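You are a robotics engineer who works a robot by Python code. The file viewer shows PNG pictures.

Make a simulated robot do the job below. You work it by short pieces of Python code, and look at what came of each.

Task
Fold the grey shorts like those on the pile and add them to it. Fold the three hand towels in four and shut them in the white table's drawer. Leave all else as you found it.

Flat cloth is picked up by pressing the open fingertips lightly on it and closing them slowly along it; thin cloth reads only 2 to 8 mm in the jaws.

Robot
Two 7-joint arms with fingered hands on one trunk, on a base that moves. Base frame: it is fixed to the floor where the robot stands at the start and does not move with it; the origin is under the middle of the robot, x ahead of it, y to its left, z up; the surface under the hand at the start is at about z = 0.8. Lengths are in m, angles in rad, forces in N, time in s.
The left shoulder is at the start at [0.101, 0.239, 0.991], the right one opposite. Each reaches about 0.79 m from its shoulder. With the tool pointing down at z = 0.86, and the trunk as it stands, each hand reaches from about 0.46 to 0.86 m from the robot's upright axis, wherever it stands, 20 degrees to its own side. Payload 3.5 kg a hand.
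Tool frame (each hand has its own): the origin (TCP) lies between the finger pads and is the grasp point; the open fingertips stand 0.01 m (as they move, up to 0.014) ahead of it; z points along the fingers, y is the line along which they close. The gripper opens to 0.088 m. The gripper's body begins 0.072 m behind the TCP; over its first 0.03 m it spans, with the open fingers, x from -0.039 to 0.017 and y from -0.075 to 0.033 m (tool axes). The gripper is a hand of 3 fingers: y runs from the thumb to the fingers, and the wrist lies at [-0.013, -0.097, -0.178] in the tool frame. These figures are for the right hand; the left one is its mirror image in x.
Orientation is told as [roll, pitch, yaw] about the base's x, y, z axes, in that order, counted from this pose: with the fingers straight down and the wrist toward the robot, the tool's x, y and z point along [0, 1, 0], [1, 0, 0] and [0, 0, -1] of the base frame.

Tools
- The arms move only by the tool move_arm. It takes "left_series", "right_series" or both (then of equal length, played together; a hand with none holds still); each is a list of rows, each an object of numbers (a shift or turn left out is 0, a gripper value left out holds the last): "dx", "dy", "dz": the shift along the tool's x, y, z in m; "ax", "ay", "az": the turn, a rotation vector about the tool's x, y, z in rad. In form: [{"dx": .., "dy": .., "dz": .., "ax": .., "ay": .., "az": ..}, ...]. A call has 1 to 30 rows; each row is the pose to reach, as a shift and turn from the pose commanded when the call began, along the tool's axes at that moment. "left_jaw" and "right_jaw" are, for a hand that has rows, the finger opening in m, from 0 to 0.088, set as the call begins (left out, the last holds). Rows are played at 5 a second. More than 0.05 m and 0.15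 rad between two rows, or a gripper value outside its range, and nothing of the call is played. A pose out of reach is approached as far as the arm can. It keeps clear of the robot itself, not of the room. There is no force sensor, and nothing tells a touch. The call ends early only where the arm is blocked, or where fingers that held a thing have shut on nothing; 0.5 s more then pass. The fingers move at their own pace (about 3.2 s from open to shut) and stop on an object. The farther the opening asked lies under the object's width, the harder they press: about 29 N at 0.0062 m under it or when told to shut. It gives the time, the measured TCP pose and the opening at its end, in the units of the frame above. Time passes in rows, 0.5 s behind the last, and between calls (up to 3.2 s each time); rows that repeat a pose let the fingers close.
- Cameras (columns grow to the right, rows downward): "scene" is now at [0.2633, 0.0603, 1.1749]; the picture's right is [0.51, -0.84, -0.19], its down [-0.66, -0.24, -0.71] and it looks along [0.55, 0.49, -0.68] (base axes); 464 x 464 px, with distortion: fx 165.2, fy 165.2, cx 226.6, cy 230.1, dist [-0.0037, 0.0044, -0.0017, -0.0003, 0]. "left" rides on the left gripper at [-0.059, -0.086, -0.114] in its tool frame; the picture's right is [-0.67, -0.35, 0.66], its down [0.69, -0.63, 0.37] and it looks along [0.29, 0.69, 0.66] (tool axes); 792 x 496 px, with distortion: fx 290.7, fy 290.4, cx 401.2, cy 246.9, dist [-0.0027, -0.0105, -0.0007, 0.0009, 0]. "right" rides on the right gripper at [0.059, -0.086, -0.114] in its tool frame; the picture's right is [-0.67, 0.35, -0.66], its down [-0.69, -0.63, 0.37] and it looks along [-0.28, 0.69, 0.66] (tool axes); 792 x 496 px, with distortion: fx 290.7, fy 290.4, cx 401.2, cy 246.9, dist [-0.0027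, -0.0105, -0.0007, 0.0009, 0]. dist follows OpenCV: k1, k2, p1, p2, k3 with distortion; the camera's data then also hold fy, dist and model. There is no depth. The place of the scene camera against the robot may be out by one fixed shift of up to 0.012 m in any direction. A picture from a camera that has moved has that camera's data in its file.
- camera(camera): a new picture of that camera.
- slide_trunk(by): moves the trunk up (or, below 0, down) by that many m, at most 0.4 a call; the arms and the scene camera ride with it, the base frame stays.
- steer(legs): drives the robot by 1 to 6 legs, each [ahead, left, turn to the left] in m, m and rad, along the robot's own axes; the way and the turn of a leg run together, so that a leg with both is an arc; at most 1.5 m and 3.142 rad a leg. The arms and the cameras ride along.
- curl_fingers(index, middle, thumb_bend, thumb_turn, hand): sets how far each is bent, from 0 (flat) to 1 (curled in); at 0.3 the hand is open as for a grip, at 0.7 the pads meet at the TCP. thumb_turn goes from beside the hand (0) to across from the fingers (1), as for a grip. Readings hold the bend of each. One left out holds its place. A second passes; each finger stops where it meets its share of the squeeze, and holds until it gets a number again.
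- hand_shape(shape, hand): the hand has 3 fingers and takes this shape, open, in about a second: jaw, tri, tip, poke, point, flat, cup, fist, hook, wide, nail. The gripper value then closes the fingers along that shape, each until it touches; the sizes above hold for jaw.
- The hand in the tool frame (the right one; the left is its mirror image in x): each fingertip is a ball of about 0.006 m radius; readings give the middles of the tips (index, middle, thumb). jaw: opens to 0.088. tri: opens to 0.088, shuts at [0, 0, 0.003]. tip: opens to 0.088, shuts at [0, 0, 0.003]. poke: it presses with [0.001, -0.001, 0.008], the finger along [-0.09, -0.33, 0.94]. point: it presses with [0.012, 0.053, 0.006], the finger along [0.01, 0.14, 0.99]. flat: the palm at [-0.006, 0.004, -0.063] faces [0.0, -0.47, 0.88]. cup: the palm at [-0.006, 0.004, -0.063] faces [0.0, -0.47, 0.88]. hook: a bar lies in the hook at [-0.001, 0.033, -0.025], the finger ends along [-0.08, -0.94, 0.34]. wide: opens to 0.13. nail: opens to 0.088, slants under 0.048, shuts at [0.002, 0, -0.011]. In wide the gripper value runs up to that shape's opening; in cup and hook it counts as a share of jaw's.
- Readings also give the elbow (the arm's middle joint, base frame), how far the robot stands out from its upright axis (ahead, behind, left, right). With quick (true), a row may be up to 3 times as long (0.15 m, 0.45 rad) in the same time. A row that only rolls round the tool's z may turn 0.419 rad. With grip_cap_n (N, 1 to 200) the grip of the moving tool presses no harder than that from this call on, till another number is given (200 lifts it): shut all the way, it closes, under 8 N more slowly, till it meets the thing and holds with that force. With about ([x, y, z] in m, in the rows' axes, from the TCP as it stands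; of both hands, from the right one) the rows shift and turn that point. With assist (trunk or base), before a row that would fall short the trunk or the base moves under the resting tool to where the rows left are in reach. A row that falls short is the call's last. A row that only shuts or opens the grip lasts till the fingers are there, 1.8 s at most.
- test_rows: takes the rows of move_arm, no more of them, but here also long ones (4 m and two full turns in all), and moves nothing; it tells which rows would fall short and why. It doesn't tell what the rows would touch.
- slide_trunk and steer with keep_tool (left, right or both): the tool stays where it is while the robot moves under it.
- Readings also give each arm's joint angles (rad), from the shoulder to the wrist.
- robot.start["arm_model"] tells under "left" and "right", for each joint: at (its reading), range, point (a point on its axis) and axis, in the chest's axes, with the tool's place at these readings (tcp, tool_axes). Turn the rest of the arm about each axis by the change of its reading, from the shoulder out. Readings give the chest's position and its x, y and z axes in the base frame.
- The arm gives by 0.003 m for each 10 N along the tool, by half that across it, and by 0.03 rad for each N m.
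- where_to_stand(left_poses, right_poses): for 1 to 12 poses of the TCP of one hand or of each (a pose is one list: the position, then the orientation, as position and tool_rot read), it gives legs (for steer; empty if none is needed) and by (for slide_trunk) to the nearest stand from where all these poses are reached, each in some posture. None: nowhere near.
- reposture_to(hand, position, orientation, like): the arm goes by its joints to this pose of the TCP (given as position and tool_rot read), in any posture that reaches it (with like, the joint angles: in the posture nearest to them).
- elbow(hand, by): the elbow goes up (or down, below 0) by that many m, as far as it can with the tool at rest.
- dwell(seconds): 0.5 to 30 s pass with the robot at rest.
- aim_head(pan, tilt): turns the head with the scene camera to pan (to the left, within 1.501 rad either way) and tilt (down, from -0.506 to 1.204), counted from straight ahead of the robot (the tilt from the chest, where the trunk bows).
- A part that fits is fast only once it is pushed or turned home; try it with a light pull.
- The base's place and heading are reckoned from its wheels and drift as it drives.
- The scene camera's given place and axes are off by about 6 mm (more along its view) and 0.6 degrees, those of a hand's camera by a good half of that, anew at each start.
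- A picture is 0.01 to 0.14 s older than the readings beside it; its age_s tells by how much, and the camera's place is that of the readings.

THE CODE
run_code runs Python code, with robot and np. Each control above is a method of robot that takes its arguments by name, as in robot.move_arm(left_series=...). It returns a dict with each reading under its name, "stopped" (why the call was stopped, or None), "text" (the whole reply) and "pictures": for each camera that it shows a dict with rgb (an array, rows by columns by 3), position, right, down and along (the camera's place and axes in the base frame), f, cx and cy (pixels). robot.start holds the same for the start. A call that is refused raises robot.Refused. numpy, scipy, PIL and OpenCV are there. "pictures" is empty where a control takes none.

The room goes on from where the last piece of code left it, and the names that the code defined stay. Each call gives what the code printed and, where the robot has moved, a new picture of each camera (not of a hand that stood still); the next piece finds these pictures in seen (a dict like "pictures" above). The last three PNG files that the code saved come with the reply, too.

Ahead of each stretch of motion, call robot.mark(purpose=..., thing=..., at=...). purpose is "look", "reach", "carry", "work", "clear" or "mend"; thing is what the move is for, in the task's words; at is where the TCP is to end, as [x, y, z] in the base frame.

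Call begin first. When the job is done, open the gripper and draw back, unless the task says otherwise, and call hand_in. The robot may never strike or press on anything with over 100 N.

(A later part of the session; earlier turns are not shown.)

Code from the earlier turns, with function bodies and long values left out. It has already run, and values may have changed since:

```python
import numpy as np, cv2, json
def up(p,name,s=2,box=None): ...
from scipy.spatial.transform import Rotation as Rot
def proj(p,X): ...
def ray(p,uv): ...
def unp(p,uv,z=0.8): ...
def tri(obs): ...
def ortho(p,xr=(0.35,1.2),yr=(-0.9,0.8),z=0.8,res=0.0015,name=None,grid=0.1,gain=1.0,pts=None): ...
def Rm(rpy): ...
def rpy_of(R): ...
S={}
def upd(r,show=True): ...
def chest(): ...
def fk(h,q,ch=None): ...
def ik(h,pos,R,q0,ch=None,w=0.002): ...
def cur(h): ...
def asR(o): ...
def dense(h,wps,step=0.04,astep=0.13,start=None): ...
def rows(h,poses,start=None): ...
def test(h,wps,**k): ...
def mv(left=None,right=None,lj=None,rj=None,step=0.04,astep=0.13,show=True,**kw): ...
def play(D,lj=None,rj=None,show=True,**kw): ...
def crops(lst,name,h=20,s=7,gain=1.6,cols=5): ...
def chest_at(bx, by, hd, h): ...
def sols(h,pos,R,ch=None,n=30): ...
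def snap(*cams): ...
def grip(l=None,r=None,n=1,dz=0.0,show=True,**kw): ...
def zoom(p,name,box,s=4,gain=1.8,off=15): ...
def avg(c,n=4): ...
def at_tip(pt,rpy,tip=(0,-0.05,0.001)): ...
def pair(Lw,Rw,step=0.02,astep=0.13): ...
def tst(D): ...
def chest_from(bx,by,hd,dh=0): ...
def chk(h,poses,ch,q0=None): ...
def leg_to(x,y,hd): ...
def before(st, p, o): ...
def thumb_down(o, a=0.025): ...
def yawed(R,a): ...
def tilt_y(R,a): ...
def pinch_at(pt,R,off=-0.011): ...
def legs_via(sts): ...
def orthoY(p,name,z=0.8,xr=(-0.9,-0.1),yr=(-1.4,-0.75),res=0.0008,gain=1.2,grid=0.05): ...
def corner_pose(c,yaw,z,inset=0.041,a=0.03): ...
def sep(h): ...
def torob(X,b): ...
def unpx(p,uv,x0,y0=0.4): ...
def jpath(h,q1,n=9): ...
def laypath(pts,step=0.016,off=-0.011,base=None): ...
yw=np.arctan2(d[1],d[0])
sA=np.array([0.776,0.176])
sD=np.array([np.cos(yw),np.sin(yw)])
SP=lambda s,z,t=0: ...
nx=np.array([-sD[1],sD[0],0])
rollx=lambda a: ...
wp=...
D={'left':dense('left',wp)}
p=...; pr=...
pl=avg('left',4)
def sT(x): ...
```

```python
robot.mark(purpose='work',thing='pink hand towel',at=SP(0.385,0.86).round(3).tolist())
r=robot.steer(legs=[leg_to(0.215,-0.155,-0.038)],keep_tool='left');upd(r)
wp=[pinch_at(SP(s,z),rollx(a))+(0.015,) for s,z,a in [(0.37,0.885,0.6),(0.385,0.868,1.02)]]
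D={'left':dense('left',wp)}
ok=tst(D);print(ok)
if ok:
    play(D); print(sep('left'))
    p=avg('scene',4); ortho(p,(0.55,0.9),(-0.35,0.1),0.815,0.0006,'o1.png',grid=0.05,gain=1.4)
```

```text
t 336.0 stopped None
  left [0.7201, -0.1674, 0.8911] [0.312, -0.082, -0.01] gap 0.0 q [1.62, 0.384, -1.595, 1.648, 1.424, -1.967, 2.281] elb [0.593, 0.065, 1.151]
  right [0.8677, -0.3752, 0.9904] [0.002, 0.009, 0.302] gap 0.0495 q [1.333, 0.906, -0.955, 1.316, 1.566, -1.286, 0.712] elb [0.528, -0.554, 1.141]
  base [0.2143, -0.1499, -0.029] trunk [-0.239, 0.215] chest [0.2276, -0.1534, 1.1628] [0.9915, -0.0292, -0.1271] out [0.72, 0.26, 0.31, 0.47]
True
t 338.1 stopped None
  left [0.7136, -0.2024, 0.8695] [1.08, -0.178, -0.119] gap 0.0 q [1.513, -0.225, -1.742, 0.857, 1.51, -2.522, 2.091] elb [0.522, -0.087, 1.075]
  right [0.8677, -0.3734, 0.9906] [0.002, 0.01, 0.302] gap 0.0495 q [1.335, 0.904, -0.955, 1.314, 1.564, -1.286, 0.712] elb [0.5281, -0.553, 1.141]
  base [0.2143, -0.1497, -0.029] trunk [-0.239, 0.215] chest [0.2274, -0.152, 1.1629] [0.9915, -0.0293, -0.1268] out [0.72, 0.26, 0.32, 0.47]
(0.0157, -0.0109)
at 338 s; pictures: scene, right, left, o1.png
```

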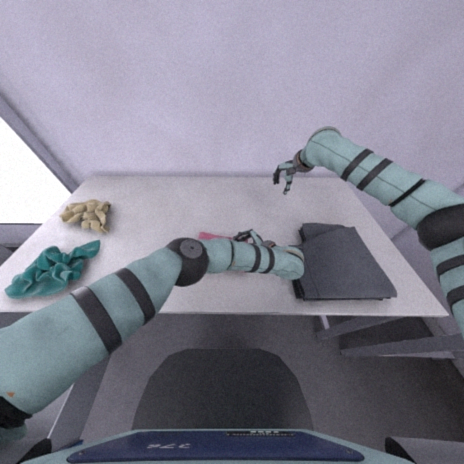

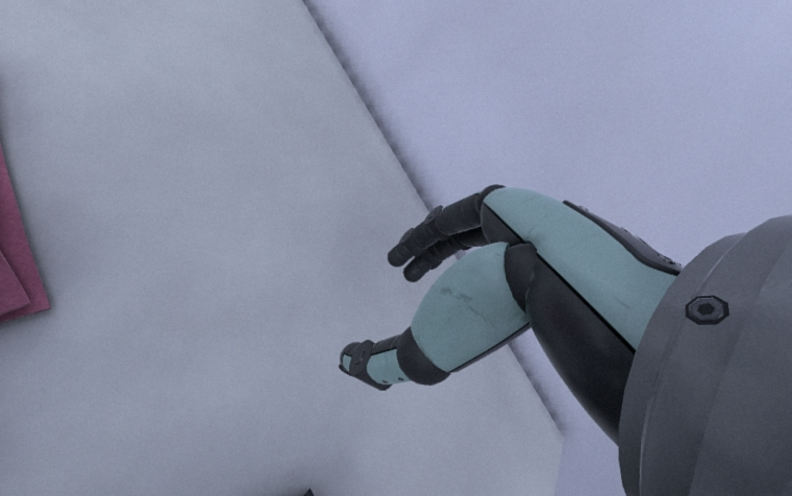

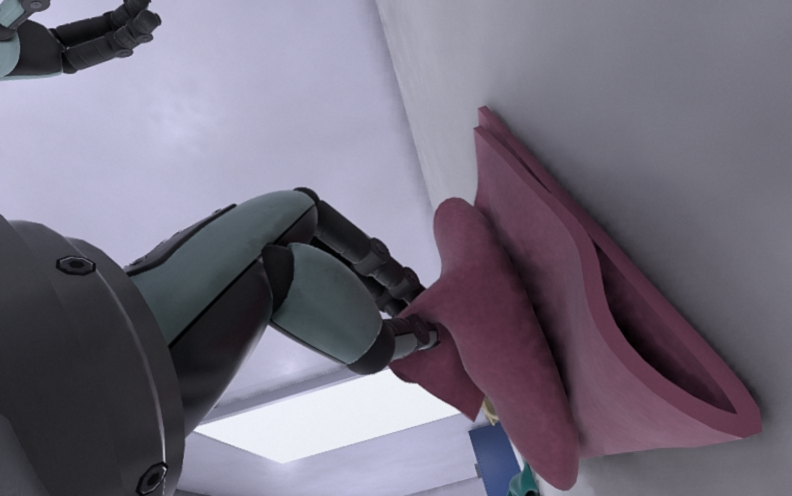

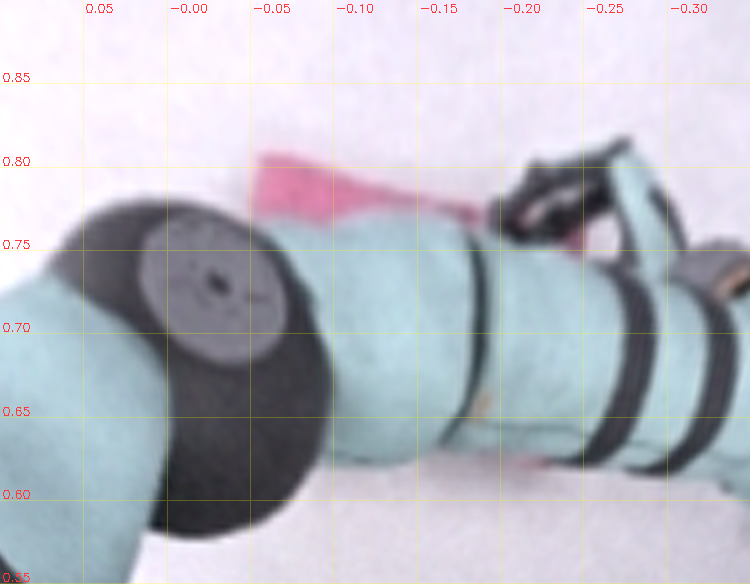

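```python
oF=thumb_down([0,0,yw],0.055)
w1=[pinch_at(SP(s,z),rollx(a))+(st,) for s,z,a,st in [(0.392,0.868,1.02,0.002),(0.41,0.876,0.98,0.005),(0.43,0.905,0.8,0.012),(0.42,0.95,0.4,0.025)]]
w2=[(SP(0.39,0.95),oF)]
D={'left':dense('left',w1+w2)}
print(len(D['left']))
ok=tst({'left':D['left'][:30]});print(ok)
chk('left',D['left'][::3],chest())
```

```text
29
left hand would fall short: row 6, 7, 8, 9 (row 6: the arm would meet the robot's body; short by 0.004 m and 0.0 rad; another posture of the arm reaches the last pose; with assist the robot looks for a place from which the rows are in reach)
left fingertips at the last pose, as now bent (base frame): [[0.697, -0.203, 0.948], [0.71, -0.206, 0.947], [0.707, -0.189, 0.947]]
False
  left [ 0.713 -0.204  0.87 ] err 0.000 0.00 marg 0.17 [ 1.51 -0.23 -1.75  0.83  1.49 -2.48  2.06] elb [ 0.52 -0.09  1.07]
  left [ 0.712 -0.21   0.87 ] err 0.000 0.00 marg 0.14 [ 1.51 -0.26 -1.75  0.79  1.47 -2.46  2.03] elb [ 0.52 -0.1   1.07]
  left [ 0.709 -0.223  0.876] err 0.000 0.00 marg 0.11 [ 1.53 -0.29 -1.72  0.76  1.47 -2.44  2.01] elb [ 0.51 -0.11  1.08]
  left [ 0.706 -0.241  0.897] err 0.000 0.00 marg 0.17 [ 1.6  -0.24 -1.63  0.87  1.53 -2.45  2.08] elb [ 0.52 -0.1   1.1 ]
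  left [ 0.706 -0.242  0.929] err 0.000 0.00 marg 0.37 [ 1.66 -0.03 -1.5   1.19  1.62 -2.43  2.23] elb [ 0.56 -0.06  1.13]
  left [ 0.706 -0.234  0.951] err 0.000 0.00 marg 0.59 [ 1.61  0.18 -1.36  1.49  1.51 -2.26  2.12] elb [0.58 0.   1.14]
  left [ 0.705 -0.228  0.951] err 0.000 0.00 marg 0.77 [ 1.52  0.37 -1.28  1.7   1.3  -1.88  1.63] elb [0.59 0.07 1.13]
  left [ 0.704 -0.222  0.951] err 0.000 0.00 marg 0.74 [ 1.42  0.5  -1.17  1.77  1.27 -1.52  1.07] elb [0.59 0.12 1.11]
  left [ 0.703 -0.215  0.95 ] err 0.000 0.00 marg 0.81 [ 1.31  0.56 -1.03  1.7   1.51 -1.32  0.43] elb [0.58 0.14 1.09]
  left [ 0.702 -0.209  0.95 ] err 0.000 0.00 marg 0.90 [ 1.24  0.5  -0.88  1.51  1.9  -1.43 -0.14] elb [0.57 0.13 1.07]
at 338 s; pictures: scene
```

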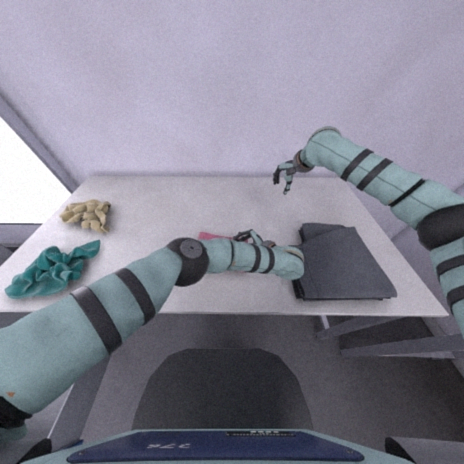

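```python
w1=[pinch_at(SP(s,z),rollx(a))+(st,) for s,z,a,st in [(0.390,0.868,0.98,0.0013),(0.405,0.876,0.86,0.005),(0.425,0.905,0.68,0.012),(0.42,0.95,0.35,0.025)]]
D={'left':dense('left',w1+w2)}
print(len(D['left']))
ok=tst({'left':D['left'][:30]});print(ok)
if ok:
    robot.mark(purpose='clear',thing='pink hand towel',at=SP(0.39,0.95).round(3).tolist())
    play(D,lj=0.07)
    p=avg('scene',4); ortho(p,(0.55,0.9),(-0.35,0.1),0.815,0.0006,'o1.png',grid=0.05,gain=1.4)
    pl=avg('left',4); ortho(pl,(0.55,0.9),(-0.35,0.1),0.818,0.0006,'o3.png',grid=0.05,gain=1.4)
```

```text
29
True
t 344.3 stopped None
  left [0.7014, -0.2066, 0.9506] [-0.007, -0.059, -1.766] gap 0.0695 q [1.307, 0.529, -0.967, 1.433, 2.096, -1.395, -0.33] elb [0.577, 0.137, 1.09]
  right [0.8678, -0.3736, 0.9906] [0.002, 0.01, 0.302] gap 0.0495 q [1.332, 0.906, -0.955, 1.314, 1.564, -1.285, 0.712] elb [0.528, -0.554, 1.142]
  base [0.2143, -0.1497, -0.029] trunk [-0.239, 0.215] chest [0.2278, -0.1513, 1.1636] [0.9915, -0.0294, -0.1266] out [0.72, 0.26, 0.37, 0.47]
at 344 s; pictures: scene, left, o1.png, o3.png
```

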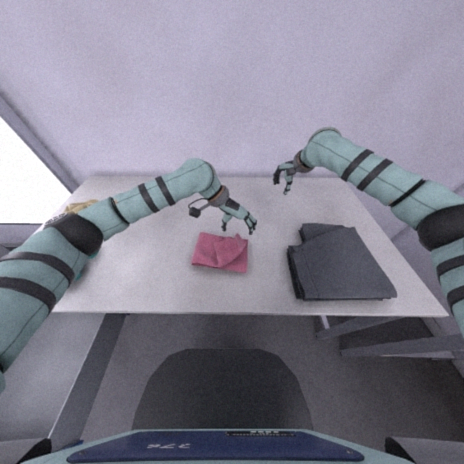

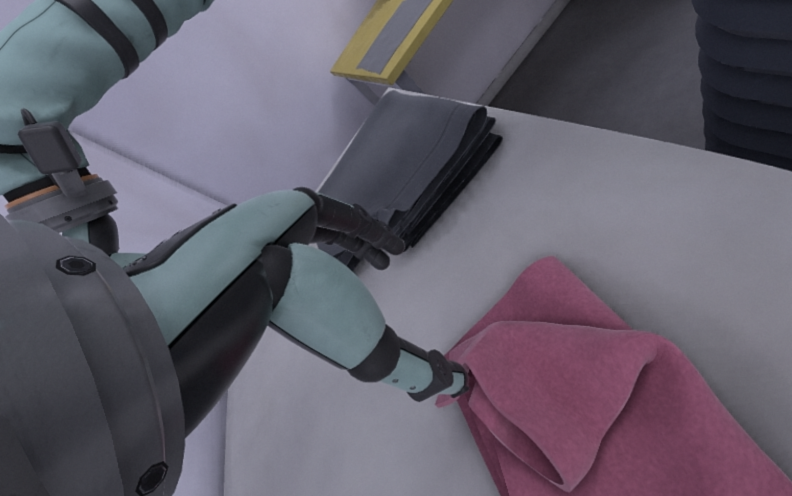

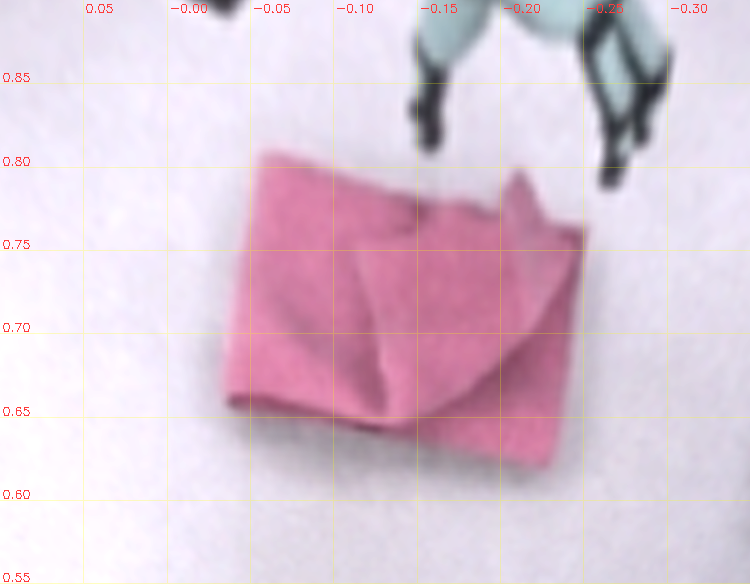

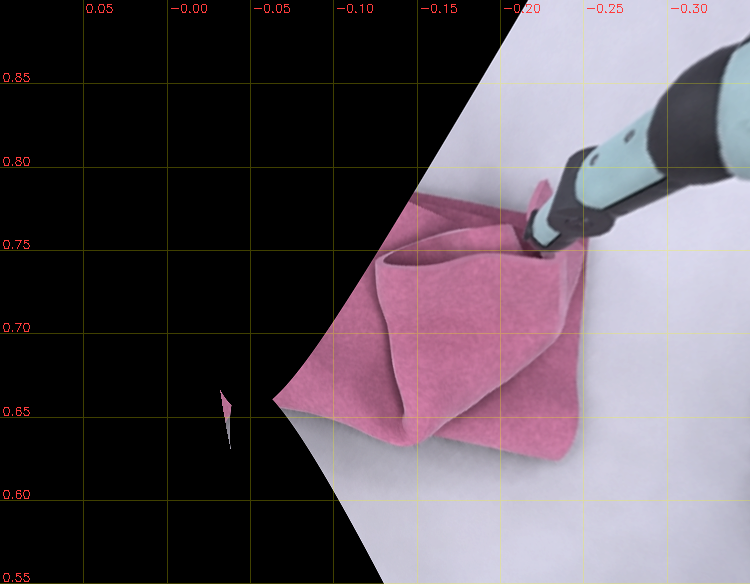

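```python
p=avg('scene',8);pl=avg('left',6)
zoom(p,'z1.png',(185,222,260,282),12,1.4,0)
zoom(pl,'z2.png',(420,240,792,496),3,1.5,0)
pr=avg('right',4); zoom(pr,'z3.png',(0,180,200,400),4,1.5,0)
```

```text
at 344 s; pictures: z1.png, z2.png, z3.png
```

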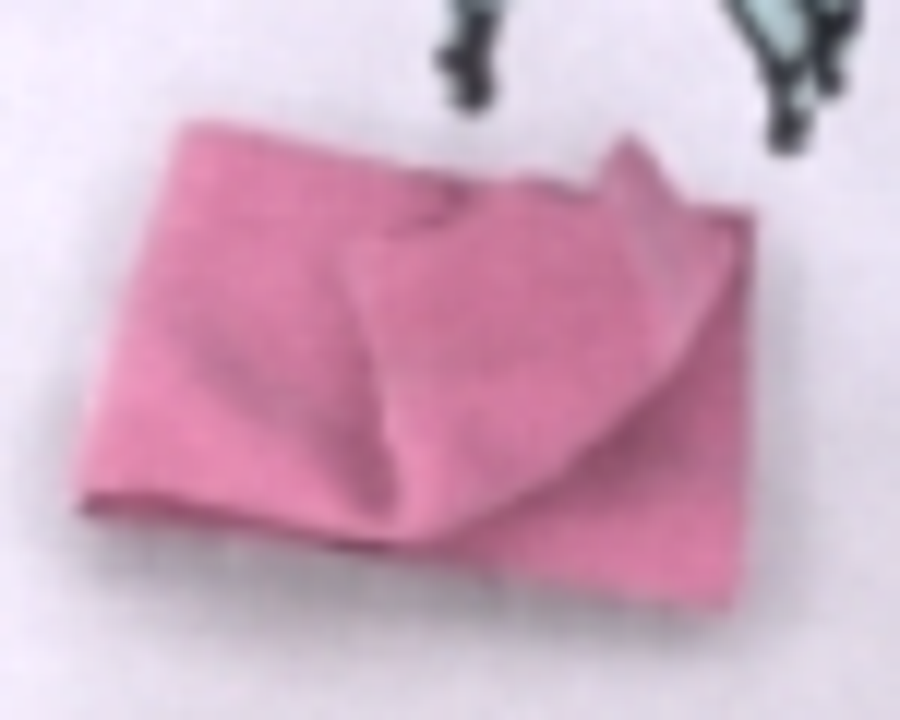

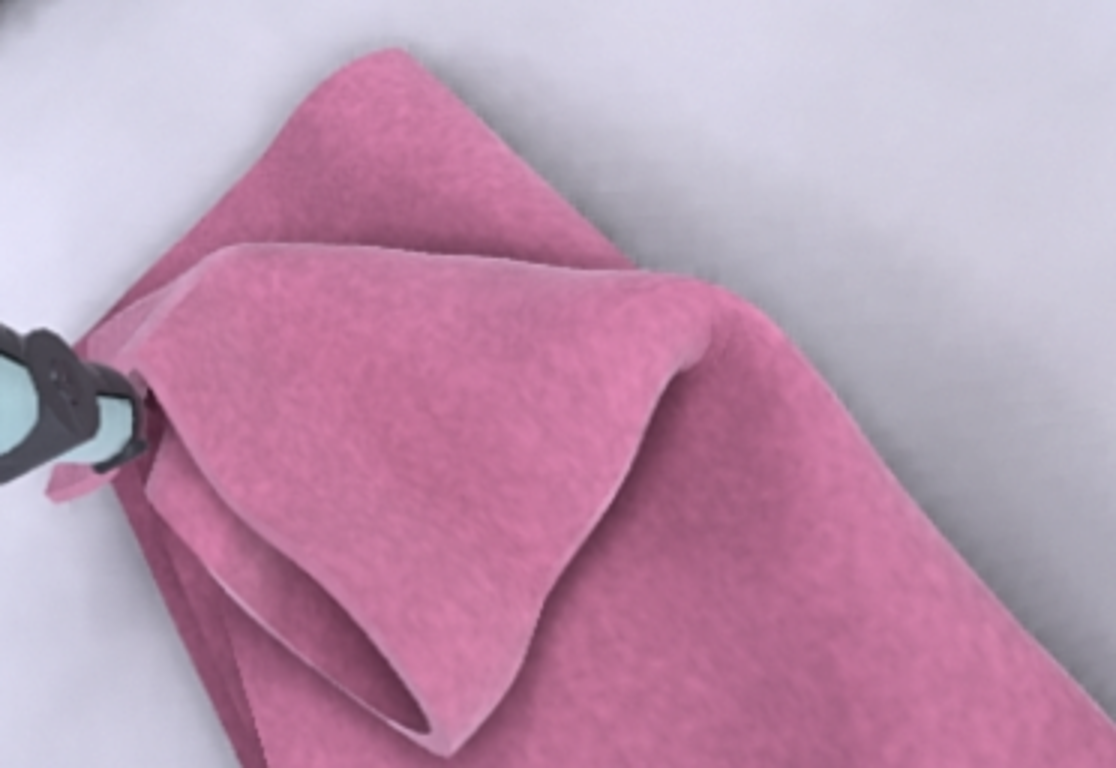

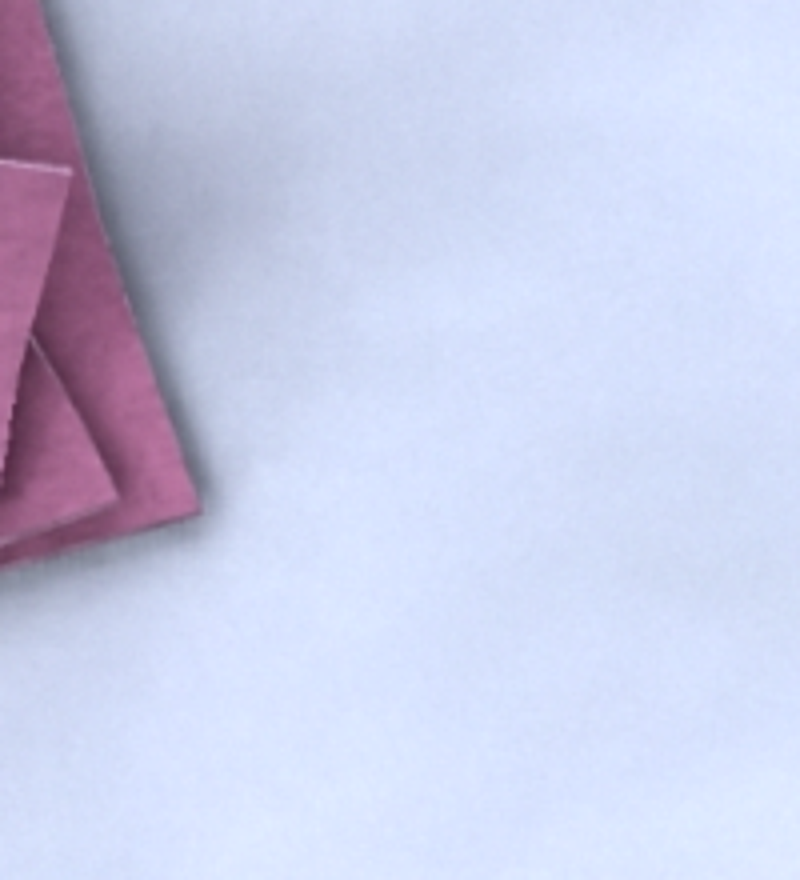

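```python
Z1=lambda a,b:(185+a/12-0.5,222+b/12-0.5); Z2=lambda a,b:(420+a/3-0.5,240+b/3-0.5); Z3=lambda a,b:(a/4-.5,180+b/4-.5)
print('C',tri([(p,Z1(345,250)),(pl,Z2(447,755))]))
print('far corner',tri([(p,Z1(628,130)),(pl,Z2(48,497))]),tri([(pr,Z3(70,173)),(pl,Z2(48,497))]))
print('kink',tri([(p,Z1(400,515)),(pl,Z2(705,335))]))
print('crease mid',tri([(p,Z1(672,365)),(pl,Z2(230,247))]))
print('bottom near',tri([(p,Z1(735,610)),(pl,Z2(400,48))]))
print('bottom far',tri([(p,Z1(757,207)),(pr,Z3(202,513))]))
print(pl['position'],p['position'])
```

```text
C (array([ 0.7333, -0.1196,  0.8437]), [0.0037, 0.0037])
far corner (array([ 0.7731, -0.2087,  0.8506]), [0.0017, 0.0017]) (array([ 0.7762, -0.2147,  0.8429]), [0.0027, 0.0027])
kink (array([ 0.6434, -0.1367,  0.8368]), [0.0034, 0.0034])
crease mid (array([ 0.6925, -0.2191,  0.8392]), [0.0044, 0.0044])
bottom near (array([ 0.6219, -0.2328,  0.8155]), [0.0033, 0.0033])
bottom far (array([ 0.7679, -0.2585,  0.8064]), [0.0054, 0.0054])
[ 0.6621 -0.1029  1.0602] [ 0.3686 -0.1558  1.3521]
at 344 s; pictures: none, as the robot has not moved
```

```python
oS=thumb_down([0,0,-1.95],0.6)
th=lambda pt:(np.array(pt)-oS@np.array([0,-0.026,0.002]),oS)
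wp=[th([0.738,-0.095,0.875])+(0.03,),th([0.733,-0.103,0.832])+(0.015,),th([0.721,-0.134,0.829])+(0.008,)]
D={'left':dense('left',wp)}
ok=tst(D);print(ok)
chk('left',[w[:2] for w in wp],chest())
if ok:
    robot.mark(purpose='mend',thing='pink hand towel',at=wp[-1][0].round(3).tolist())
    play(D,lj=0.04)
    pl=avg('left',3); zoom(pl,'z2.png',(300,180,700,496),2.5,1.5,0)
```

```text
True
  left [ 0.73  -0.114  0.891] err 0.000 0.00 marg 0.20 [ 1.01  0.46 -0.6   0.91  2.66 -1.84 -1.01] elb [0.54 0.15 1.01]
  left [ 0.725 -0.122  0.848] err 0.000 0.00 marg 0.24 [ 1.    0.39 -0.61  0.78  2.62 -1.84 -1.12] elb [0.54 0.13 1.  ]
  left [ 0.713 -0.153  0.845] err 0.000 0.00 marg 0.31 [ 0.97  0.35 -0.63  0.85  2.55 -1.74 -1.12] elb [0.53 0.12 0.99]
t 347.2 stopped None
  left [0.7138, -0.1527, 0.845] [0.004, -0.599, -1.953] gap 0.0393 q [0.949, 0.34, -0.567, 0.894, 2.498, -1.761, -1.075] elb [0.527, 0.122, 0.984]
  right [0.8677, -0.3734, 0.9907] [0.0, 0.01, 0.302] gap 0.0495 q [1.333, 0.906, -0.953, 1.316, 1.566, -1.286, 0.712] elb [0.528, -0.554, 1.141]
  base [0.2144, -0.1497, -0.029] trunk [-0.239, 0.215] chest [0.2278, -0.1511, 1.1626] [0.9914, -0.0294, -0.1274] out [0.72, 0.26, 0.36, 0.47]
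at 347 s; pictures: scene, left, z2.png
```

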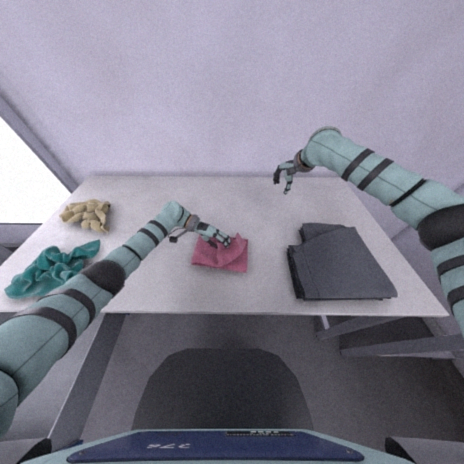

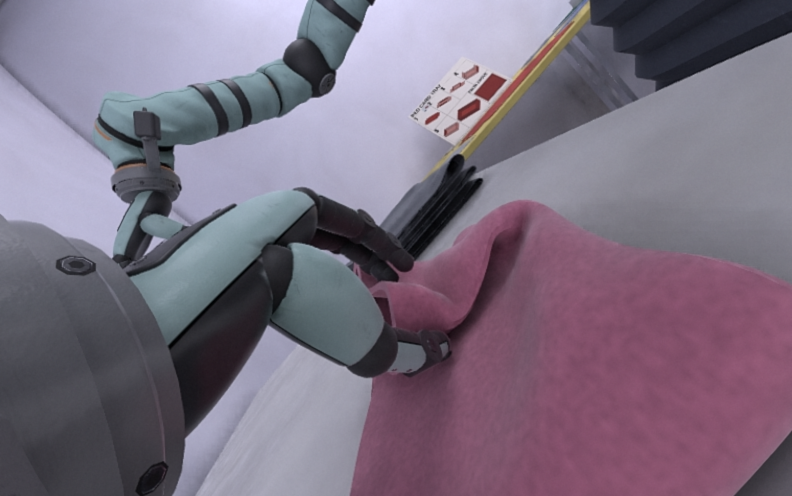

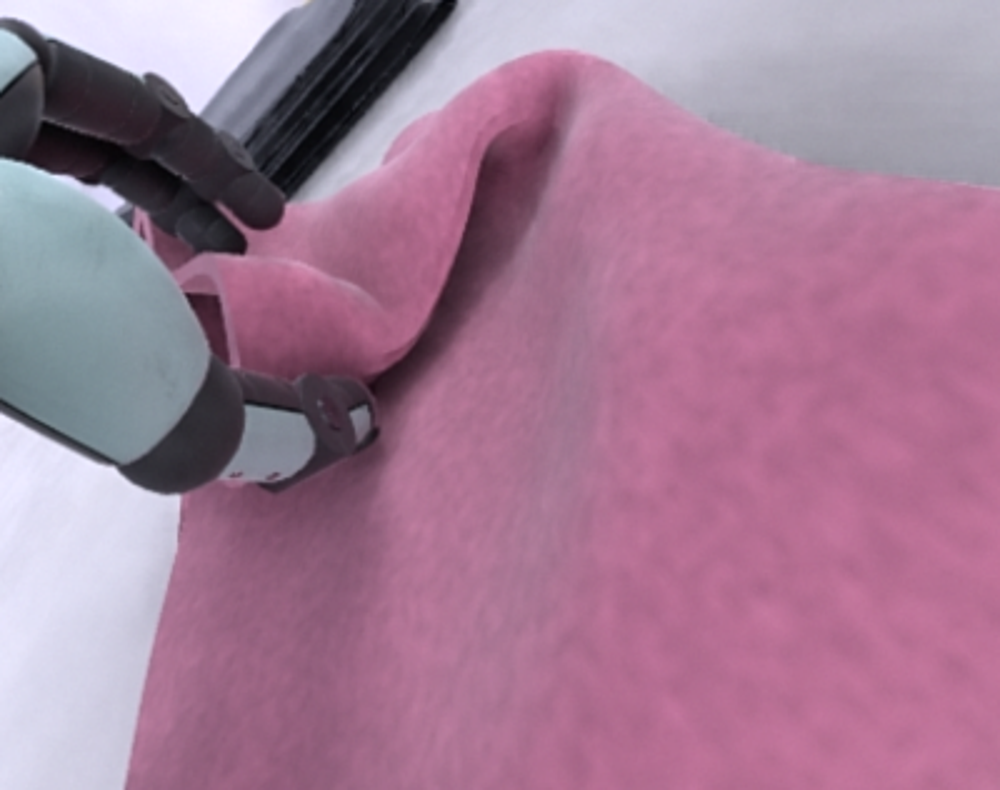

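```python
grip(l=0,n=7,dz=0.003)
print(sep('left'))
pc,Rc=cur('left'); t0=pc+Rc@np.array([0,sep('left')[1],0.003]); print(t0)
tg=np.array([0.652,-0.222,0.866]); dr=tg-t0; dr[2]=0; L_=np.linalg.norm(dr); dr/=L_; ax_=np.cross([0,0,1],dr)
rf=lambda a:Rot.from_rotvec(ax_*a).as_matrix()@Rc
wp=[pinch_at(np.array([*(t0+dr*L_*f)[:2],z]),rf(a))+(0.012,) for f,z,a in [(0.15,0.866,0.2),(0.5,0.887,0.6),(0.8,0.88,0.95),(1,0.866,1.2)]]
D={'left':dense('left',wp)}
ok=tst(D);print(ok)
if ok and sep('left')[0]>0.006:
    robot.mark(purpose='mend',thing='pink hand towel',at=wp[-1][0].round(3).tolist())
    play(D);print(sep('left'))
    p=avg('scene',4); ortho(p,(0.55,0.9),(-0.35,0.1),0.825,0.0006,'o1.png',grid=0.05,gain=1.4)
```

```text
t 350.9 stopped None
  left [0.713, -0.1534, 0.8431] [0.004, -0.599, -1.953] gap 0.0 q [0.948, 0.339, -0.567, 0.892, 2.494, -1.759, -1.08] elb [0.527, 0.121, 0.983]
  right [0.8677, -0.3733, 0.9908] [0.0, 0.01, 0.302] gap 0.0495 q [1.333, 0.906, -0.953, 1.316, 1.566, -1.286, 0.712] elb [0.528, -0.554, 1.141]
  base [0.2143, -0.1497, -0.029] trunk [-0.239, 0.215] chest [0.2277, -0.151, 1.1626] [0.9914, -0.0294, -0.1274] out [0.72, 0.26, 0.36, 0.47]
(0.014, -0.004)
[ 0.71361242 -0.15190864  0.83836705]
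True
t 353.7 stopped None
  left [0.6485, -0.2325, 0.86] [0.373, 0.557, -1.962] gap 0.0 q [1.257, 0.278, -1.194, 1.648, 1.44, -1.717, -0.073] elb [0.566, 0.068, 1.046]
  right [0.8676, -0.3744, 0.9906] [0.002, 0.009, 0.302] gap 0.0495 q [1.333, 0.906, -0.953, 1.314, 1.566, -1.286, 0.712] elb [0.528, -0.554, 1.141]
  base [0.2144, -0.1496, -0.029] trunk [-0.239, 0.215] chest [0.2274, -0.1524, 1.1626] [0.9915, -0.0292, -0.1271] out [0.72, 0.26, 0.31, 0.47]
(0.0139, -0.0046)
at 354 s; pictures: scene, left, o1.png
```

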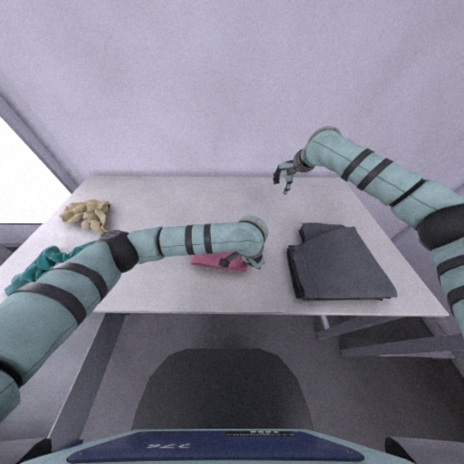

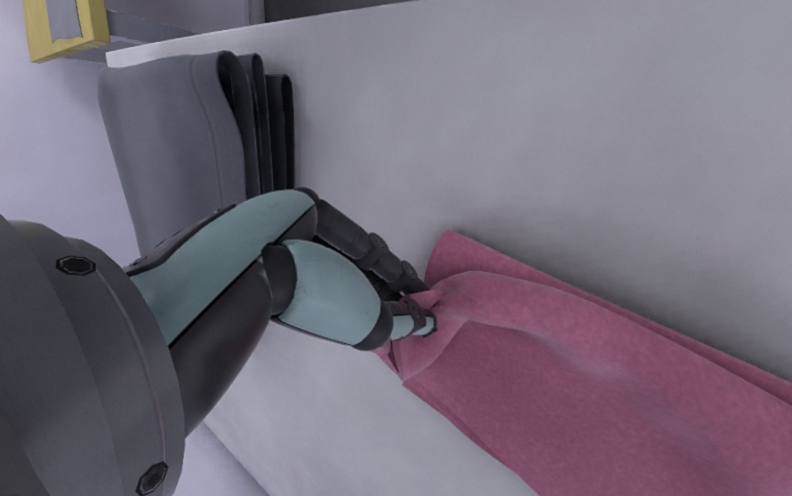

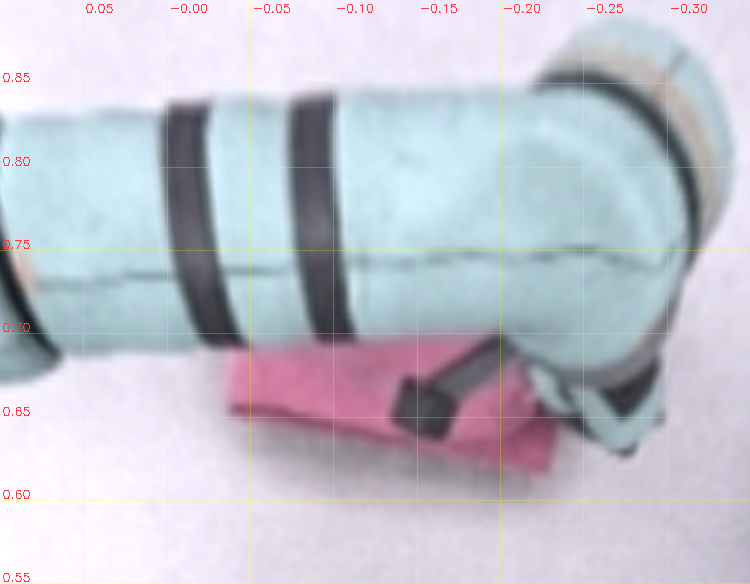

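```python
pc,Rc=cur('left')
wp=[(pc-Rc[:,2]*0.004+np.array([-0.004,-0.002,-0.002]),Rc,0.002),(pc-Rc[:,2]*0.04+np.array([-0.004,-0.002,0]),Rc,0.009),(SP(0.39,0.93),oF,0.02)]
D={'left':dense('left',wp)}
ok=tst(D);print(ok)
if ok:
    robot.mark(purpose='clear',thing='pink hand towel',at=wp[-1][0].round(3).tolist())
    play(D,lj=0.07)
    p=avg('scene',4); ortho(p,(0.55,0.9),(-0.35,0.1),0.822,0.0006,'o1.png',grid=0.05,gain=1.4)
    pl=avg('left',4); ortho(pl,(0.55,0.9),(-0.35,0.1),0.822,0.0006,'o3.png',grid=0.05,gain=1.4)
```

```text
True
t 357.8 stopped None
  left [0.7016, -0.2057, 0.9295] [0.0, -0.061, -1.761] gap 0.0706 q [1.169, 0.433, -0.792, 1.422, 1.967, -1.545, -0.288] elb [0.563, 0.124, 1.045]
  right [0.8678, -0.3735, 0.9906] [0.002, 0.01, 0.302] gap 0.0495 q [1.333, 0.906, -0.953, 1.316, 1.566, -1.286, 0.712] elb [0.528, -0.554, 1.141]
  base [0.2144, -0.1496, -0.029] trunk [-0.239, 0.215] chest [0.2279, -0.1512, 1.1625] [0.9914, -0.0294, -0.1276] out [0.72, 0.26, 0.36, 0.47]
at 358 s; pictures: scene, left, o1.png, o3.png
```

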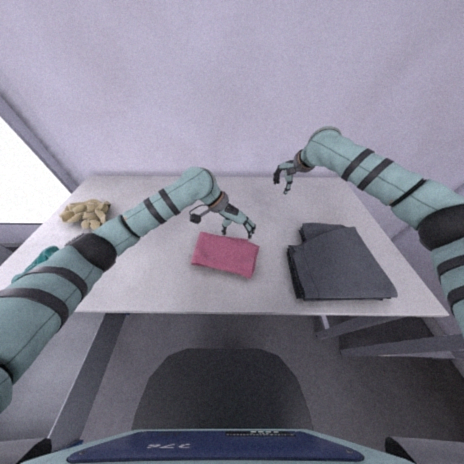

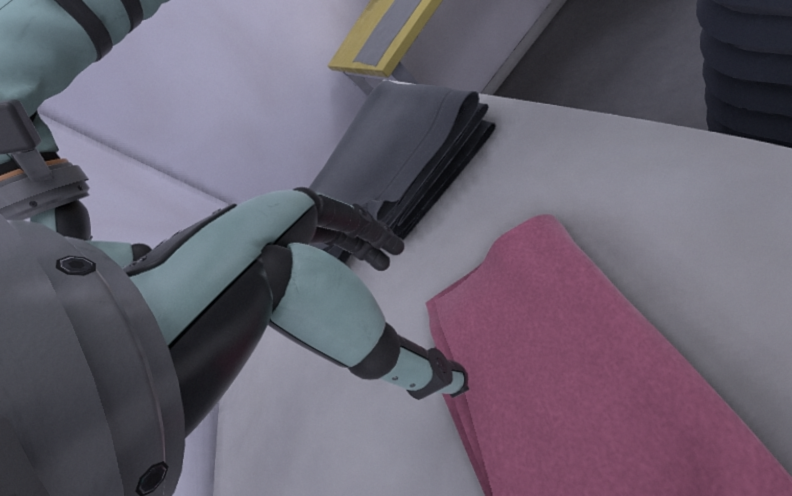

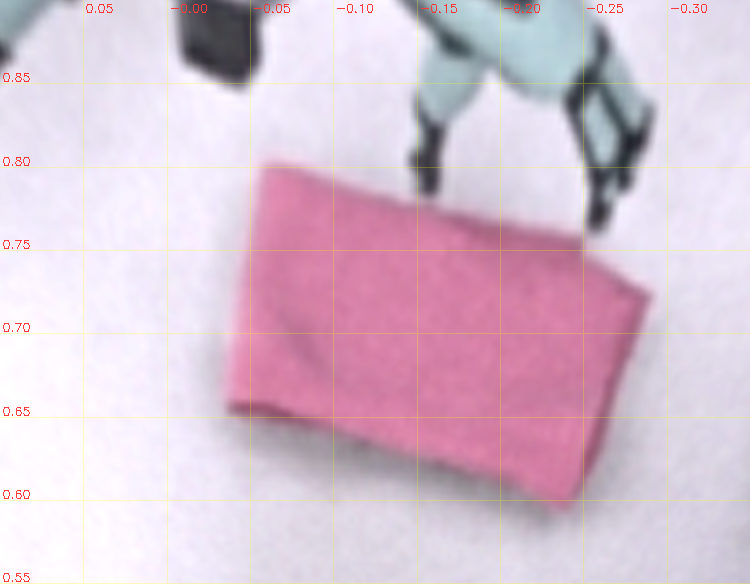

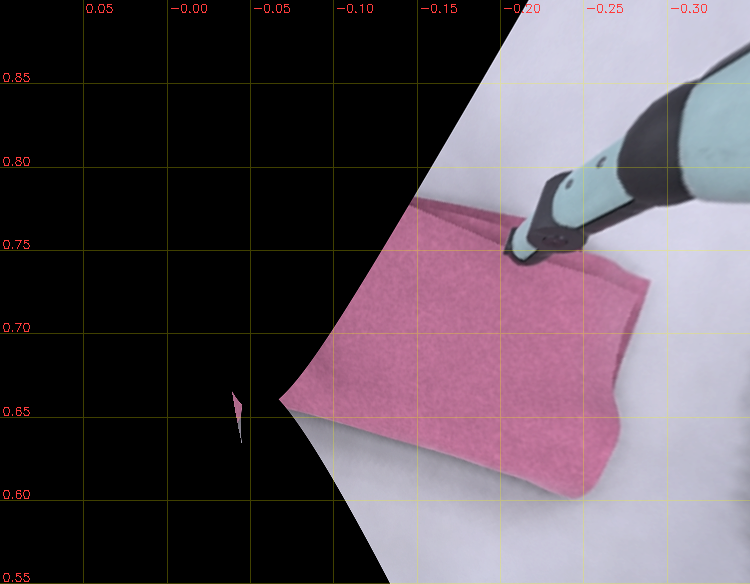

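```python
oS=thumb_down([0,0,-1.84],-0.62)
fg=lambda pt:(np.array(pt)-oS@np.array([0,0.0285,0.003]),oS)
wp=[fg([0.664,-0.292,0.86])+(0.025,),fg([0.665,-0.288,0.8115])+(0.014,),fg([0.673,-0.258,0.8105])+(0.008,)]
D={'left':dense('left',wp)}
ok=tst(D);print(ok)
chk('left',[w[:2] for w in wp],chest())
if ok:
    robot.mark(purpose='mend',thing='pink hand towel',at=wp[-1][0].round(3).tolist())
    play(D,lj=0.045)
    pl=avg('left',3); zoom(pl,'z2.png',(300,180,700,496),2.5,1.5,0)
```

```text
True
  left [ 0.67  -0.271  0.879] err 0.000 0.00 marg 0.39 [ 1.49 -0.01 -1.15  0.97  1.84 -1.86  0.  ] elb [ 0.56 -0.04  1.09]
  left [ 0.671 -0.267  0.831] err 0.000 0.00 marg 0.35 [ 1.41 -0.05 -1.19  0.89  1.73 -1.75 -0.1 ] elb [ 0.55 -0.04  1.07]
  left [ 0.679 -0.237  0.83 ] err 0.000 0.00 marg 0.46 [ 1.38  0.06 -1.2   1.01  1.74 -1.77 -0.08] elb [ 0.56 -0.01  1.06]
t 361.0 stopped None
  left [0.6784, -0.2383, 0.829] [0.004, 0.621, -1.84] gap 0.0432 q [1.424, 0.077, -1.281, 1.033, 1.796, -1.707, -0.068] elb [0.565, -0.004, 1.077]
  right [0.8678, -0.3737, 0.9906] [0.002, 0.01, 0.302] gap 0.0495 q [1.335, 0.906, -0.953, 1.316, 1.566, -1.288, 0.714] elb [0.528, -0.554, 1.141]
  base [0.2143, -0.1497, -0.029] trunk [-0.239, 0.215] chest [0.2279, -0.1517, 1.1623] [0.9914, -0.0294, -0.1278] out [0.72, 0.26, 0.31, 0.47]
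at 361 s; pictures: scene, left, z2.png
```

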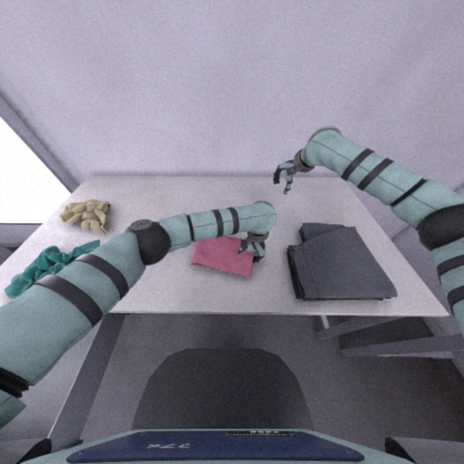

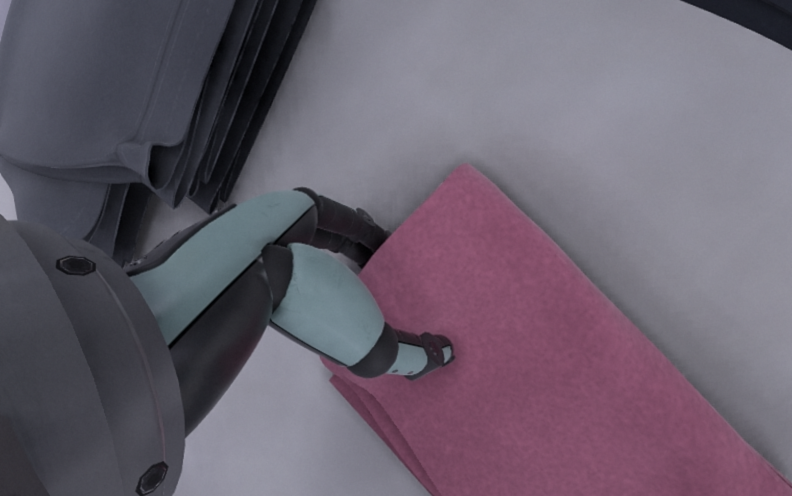

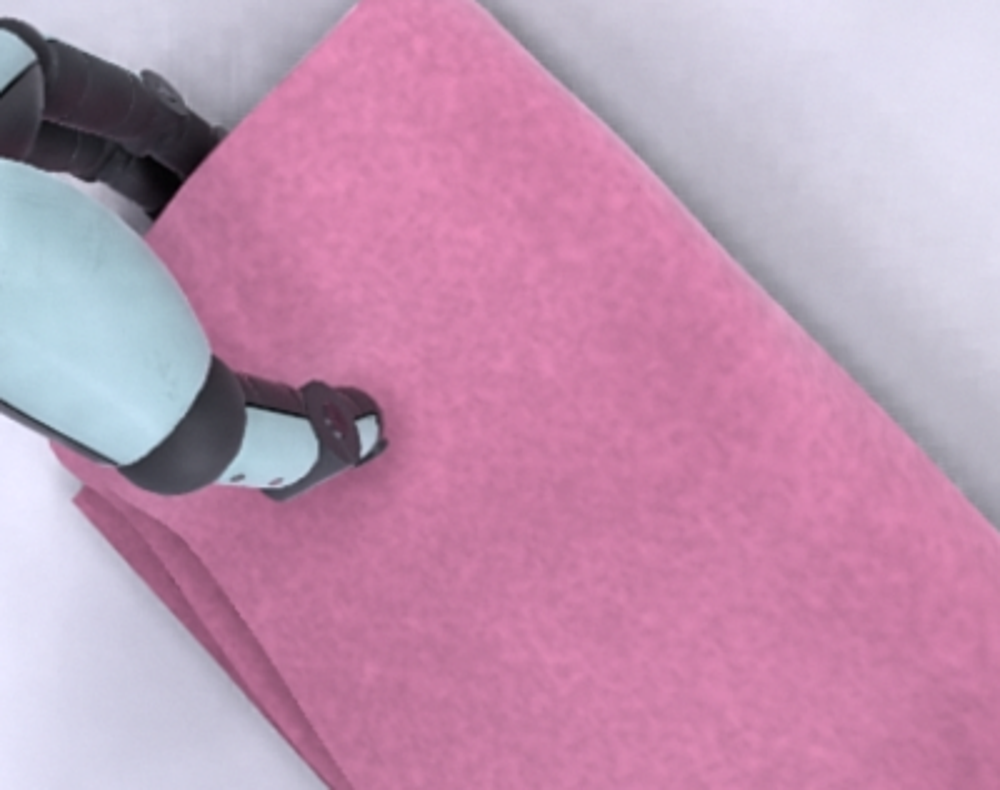

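```python
grip(l=0,n=8,dz=0.0)
print(sep('left'))
p=avg('scene',4); ortho(p,(0.55,0.9),(-0.35,0.1),0.822,0.0006,'o1.png',grid=0.05,gain=1.4)
pl=avg('left',4); ortho(pl,(0.55,0.9),(-0.35,0.1),0.822,0.0006,'o3.png',grid=0.05,gain=1.4)
```

```text
t 365.9 stopped None
  left [0.6787, -0.2374, 0.8295] [0.002, 0.621, -1.84] gap 0.0 q [1.424, 0.082, -1.279, 1.037, 1.798, -1.709, -0.068] elb [0.566, -0.003, 1.078]
  right [0.8677, -0.3739, 0.9906] [0.002, 0.01, 0.302] gap 0.0495 q [1.335, 0.906, -0.953, 1.316, 1.566, -1.288, 0.714] elb [0.528, -0.554, 1.141]
  base [0.2144, -0.1497, -0.029] trunk [-0.239, 0.215] chest [0.2278, -0.152, 1.1623] [0.9914, -0.0293, -0.1277] out [0.72, 0.26, 0.31, 0.47]
(0.0175, -0.0069)
at 366 s; pictures: scene, left, o1.png, o3.png
```

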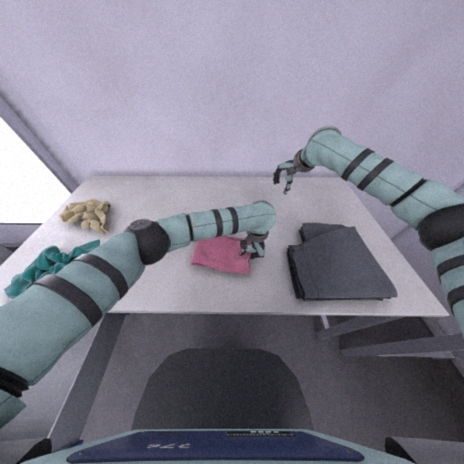

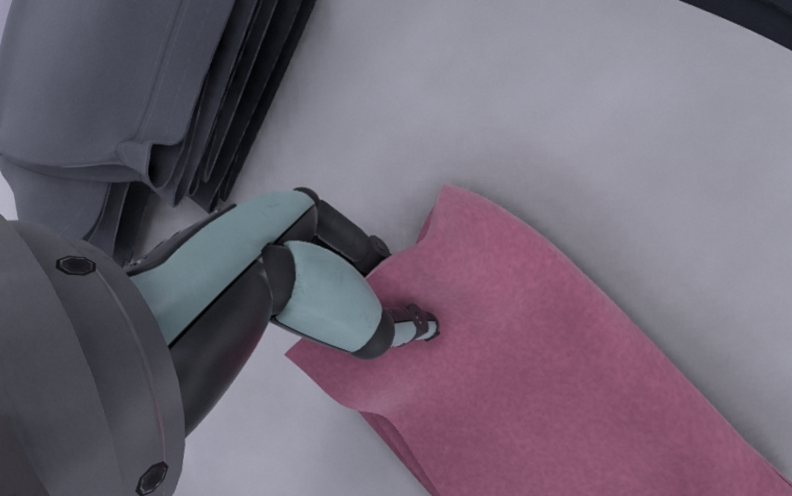

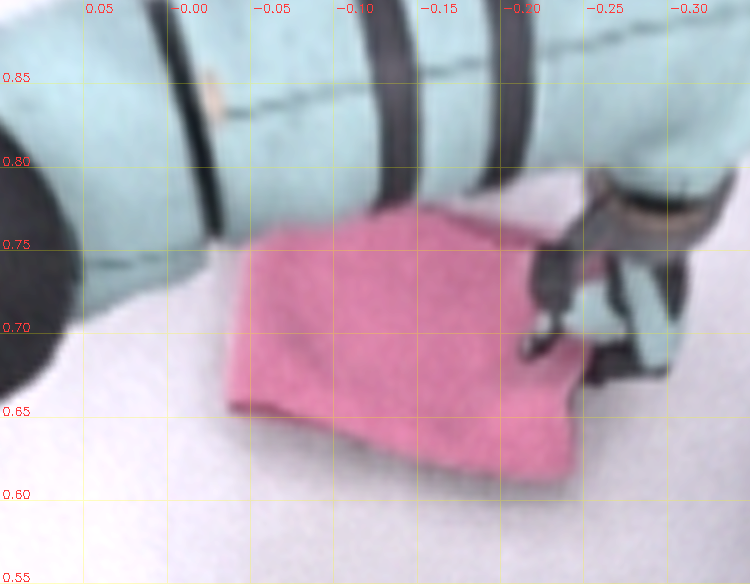

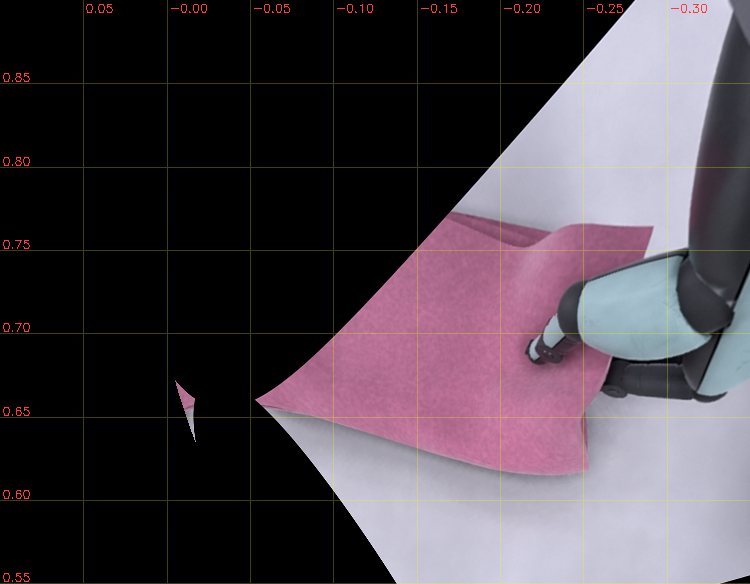

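```python
pc,Rc=cur('left'); sd=np.array([*sD,0])
wp=[(pc+0.008*nx-0.010*sd+[0,0,0.022],yawed(Rc,0.04),0.01),(pc+0.026*nx-0.019*sd+[0,0,0.02],yawed(Rc,0.11),0.01),(pc+0.025*nx-0.015*sd+[0,0,0.006],yawed(Rc,0.11),0.008)]
robot.mark(purpose='mend',thing='pink hand towel',at=wp[-1][0].round(3).tolist())
mv(left=wp)
p=avg('scene',4); ortho(p,(0.55,0.9),(-0.35,0.1),0.822,0.0006,'o1.png',grid=0.05,gain=1.4)
pl=avg('left',4); ortho(pl,(0.55,0.9),(-0.35,0.1),0.822,0.0006,'o3.png',grid=0.05,gain=1.4)
```

```text
t 367.8 stopped None
  left [0.7066, -0.2275, 0.8354] [0.0, 0.62, -1.735] gap 0.0 q [1.445, 0.072, -1.246, 0.906, 1.813, -1.705, -0.082] elb [0.566, -0.008, 1.084]
  right [0.8677, -0.3742, 0.9906] [0.002, 0.01, 0.302] gap 0.0495 q [1.335, 0.908, -0.953, 1.318, 1.566, -1.288, 0.714] elb [0.528, -0.554, 1.141]
  base [0.2144, -0.1497, -0.029] trunk [-0.239, 0.215] chest [0.2279, -0.1522, 1.1623] [0.9914, -0.0293, -0.1278] out [0.72, 0.26, 0.31, 0.47]
at 368 s; pictures: scene, left, o1.png, o3.png
```

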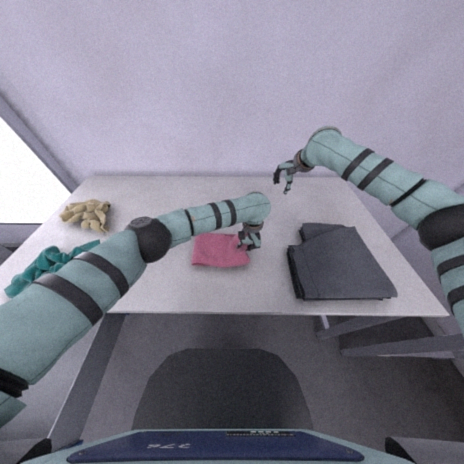

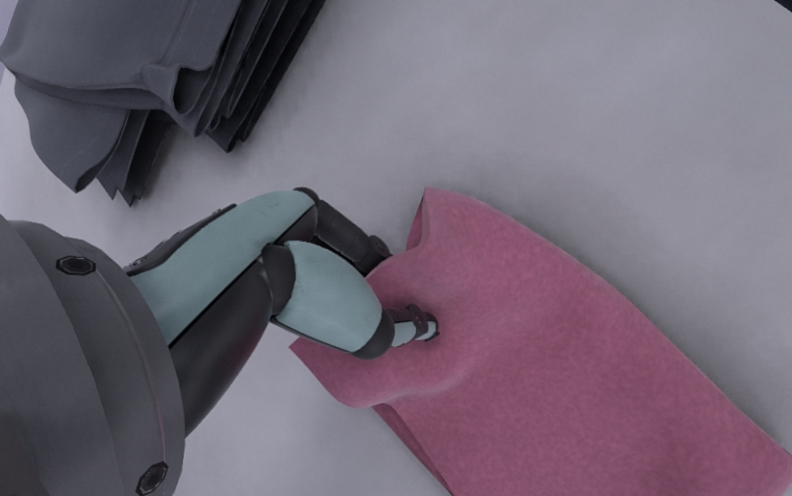

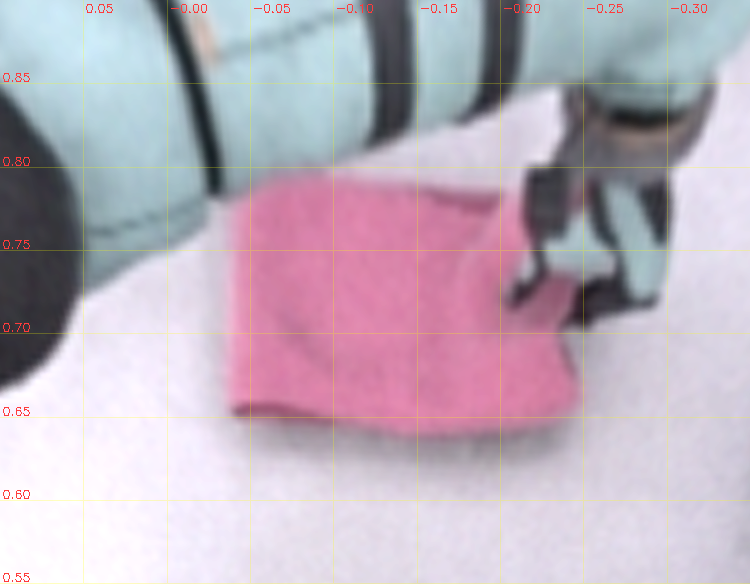

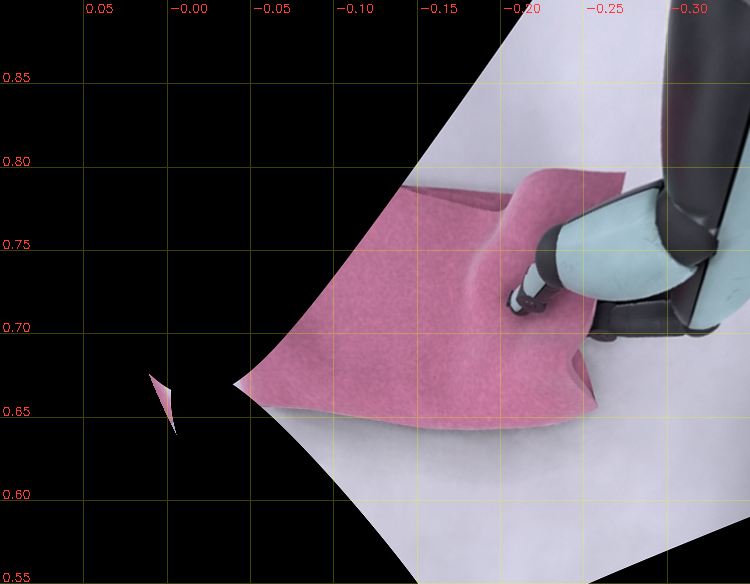

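```python
pr=avg('right',4); zoom(pr,'z3.png',(0,150,250,450),3,1.6,0)
zoom(pl,'z2.png',(270,160,560,460),3,1.6,0)
zoom(p,'z1.png',(185,222,275,282),10,1.4,0)
print(S['left_fingertips'],S['left_bend'])
```

```text
[[-0.0045, 0.002, 0.0035], [0.0095, 0.0022, 0.0046], [0.0011, -0.0156, 0.0041]] [0.71, 0.7, 0.64, 1.0]
at 368 s; pictures: z3.png, z2.png, z1.png
```

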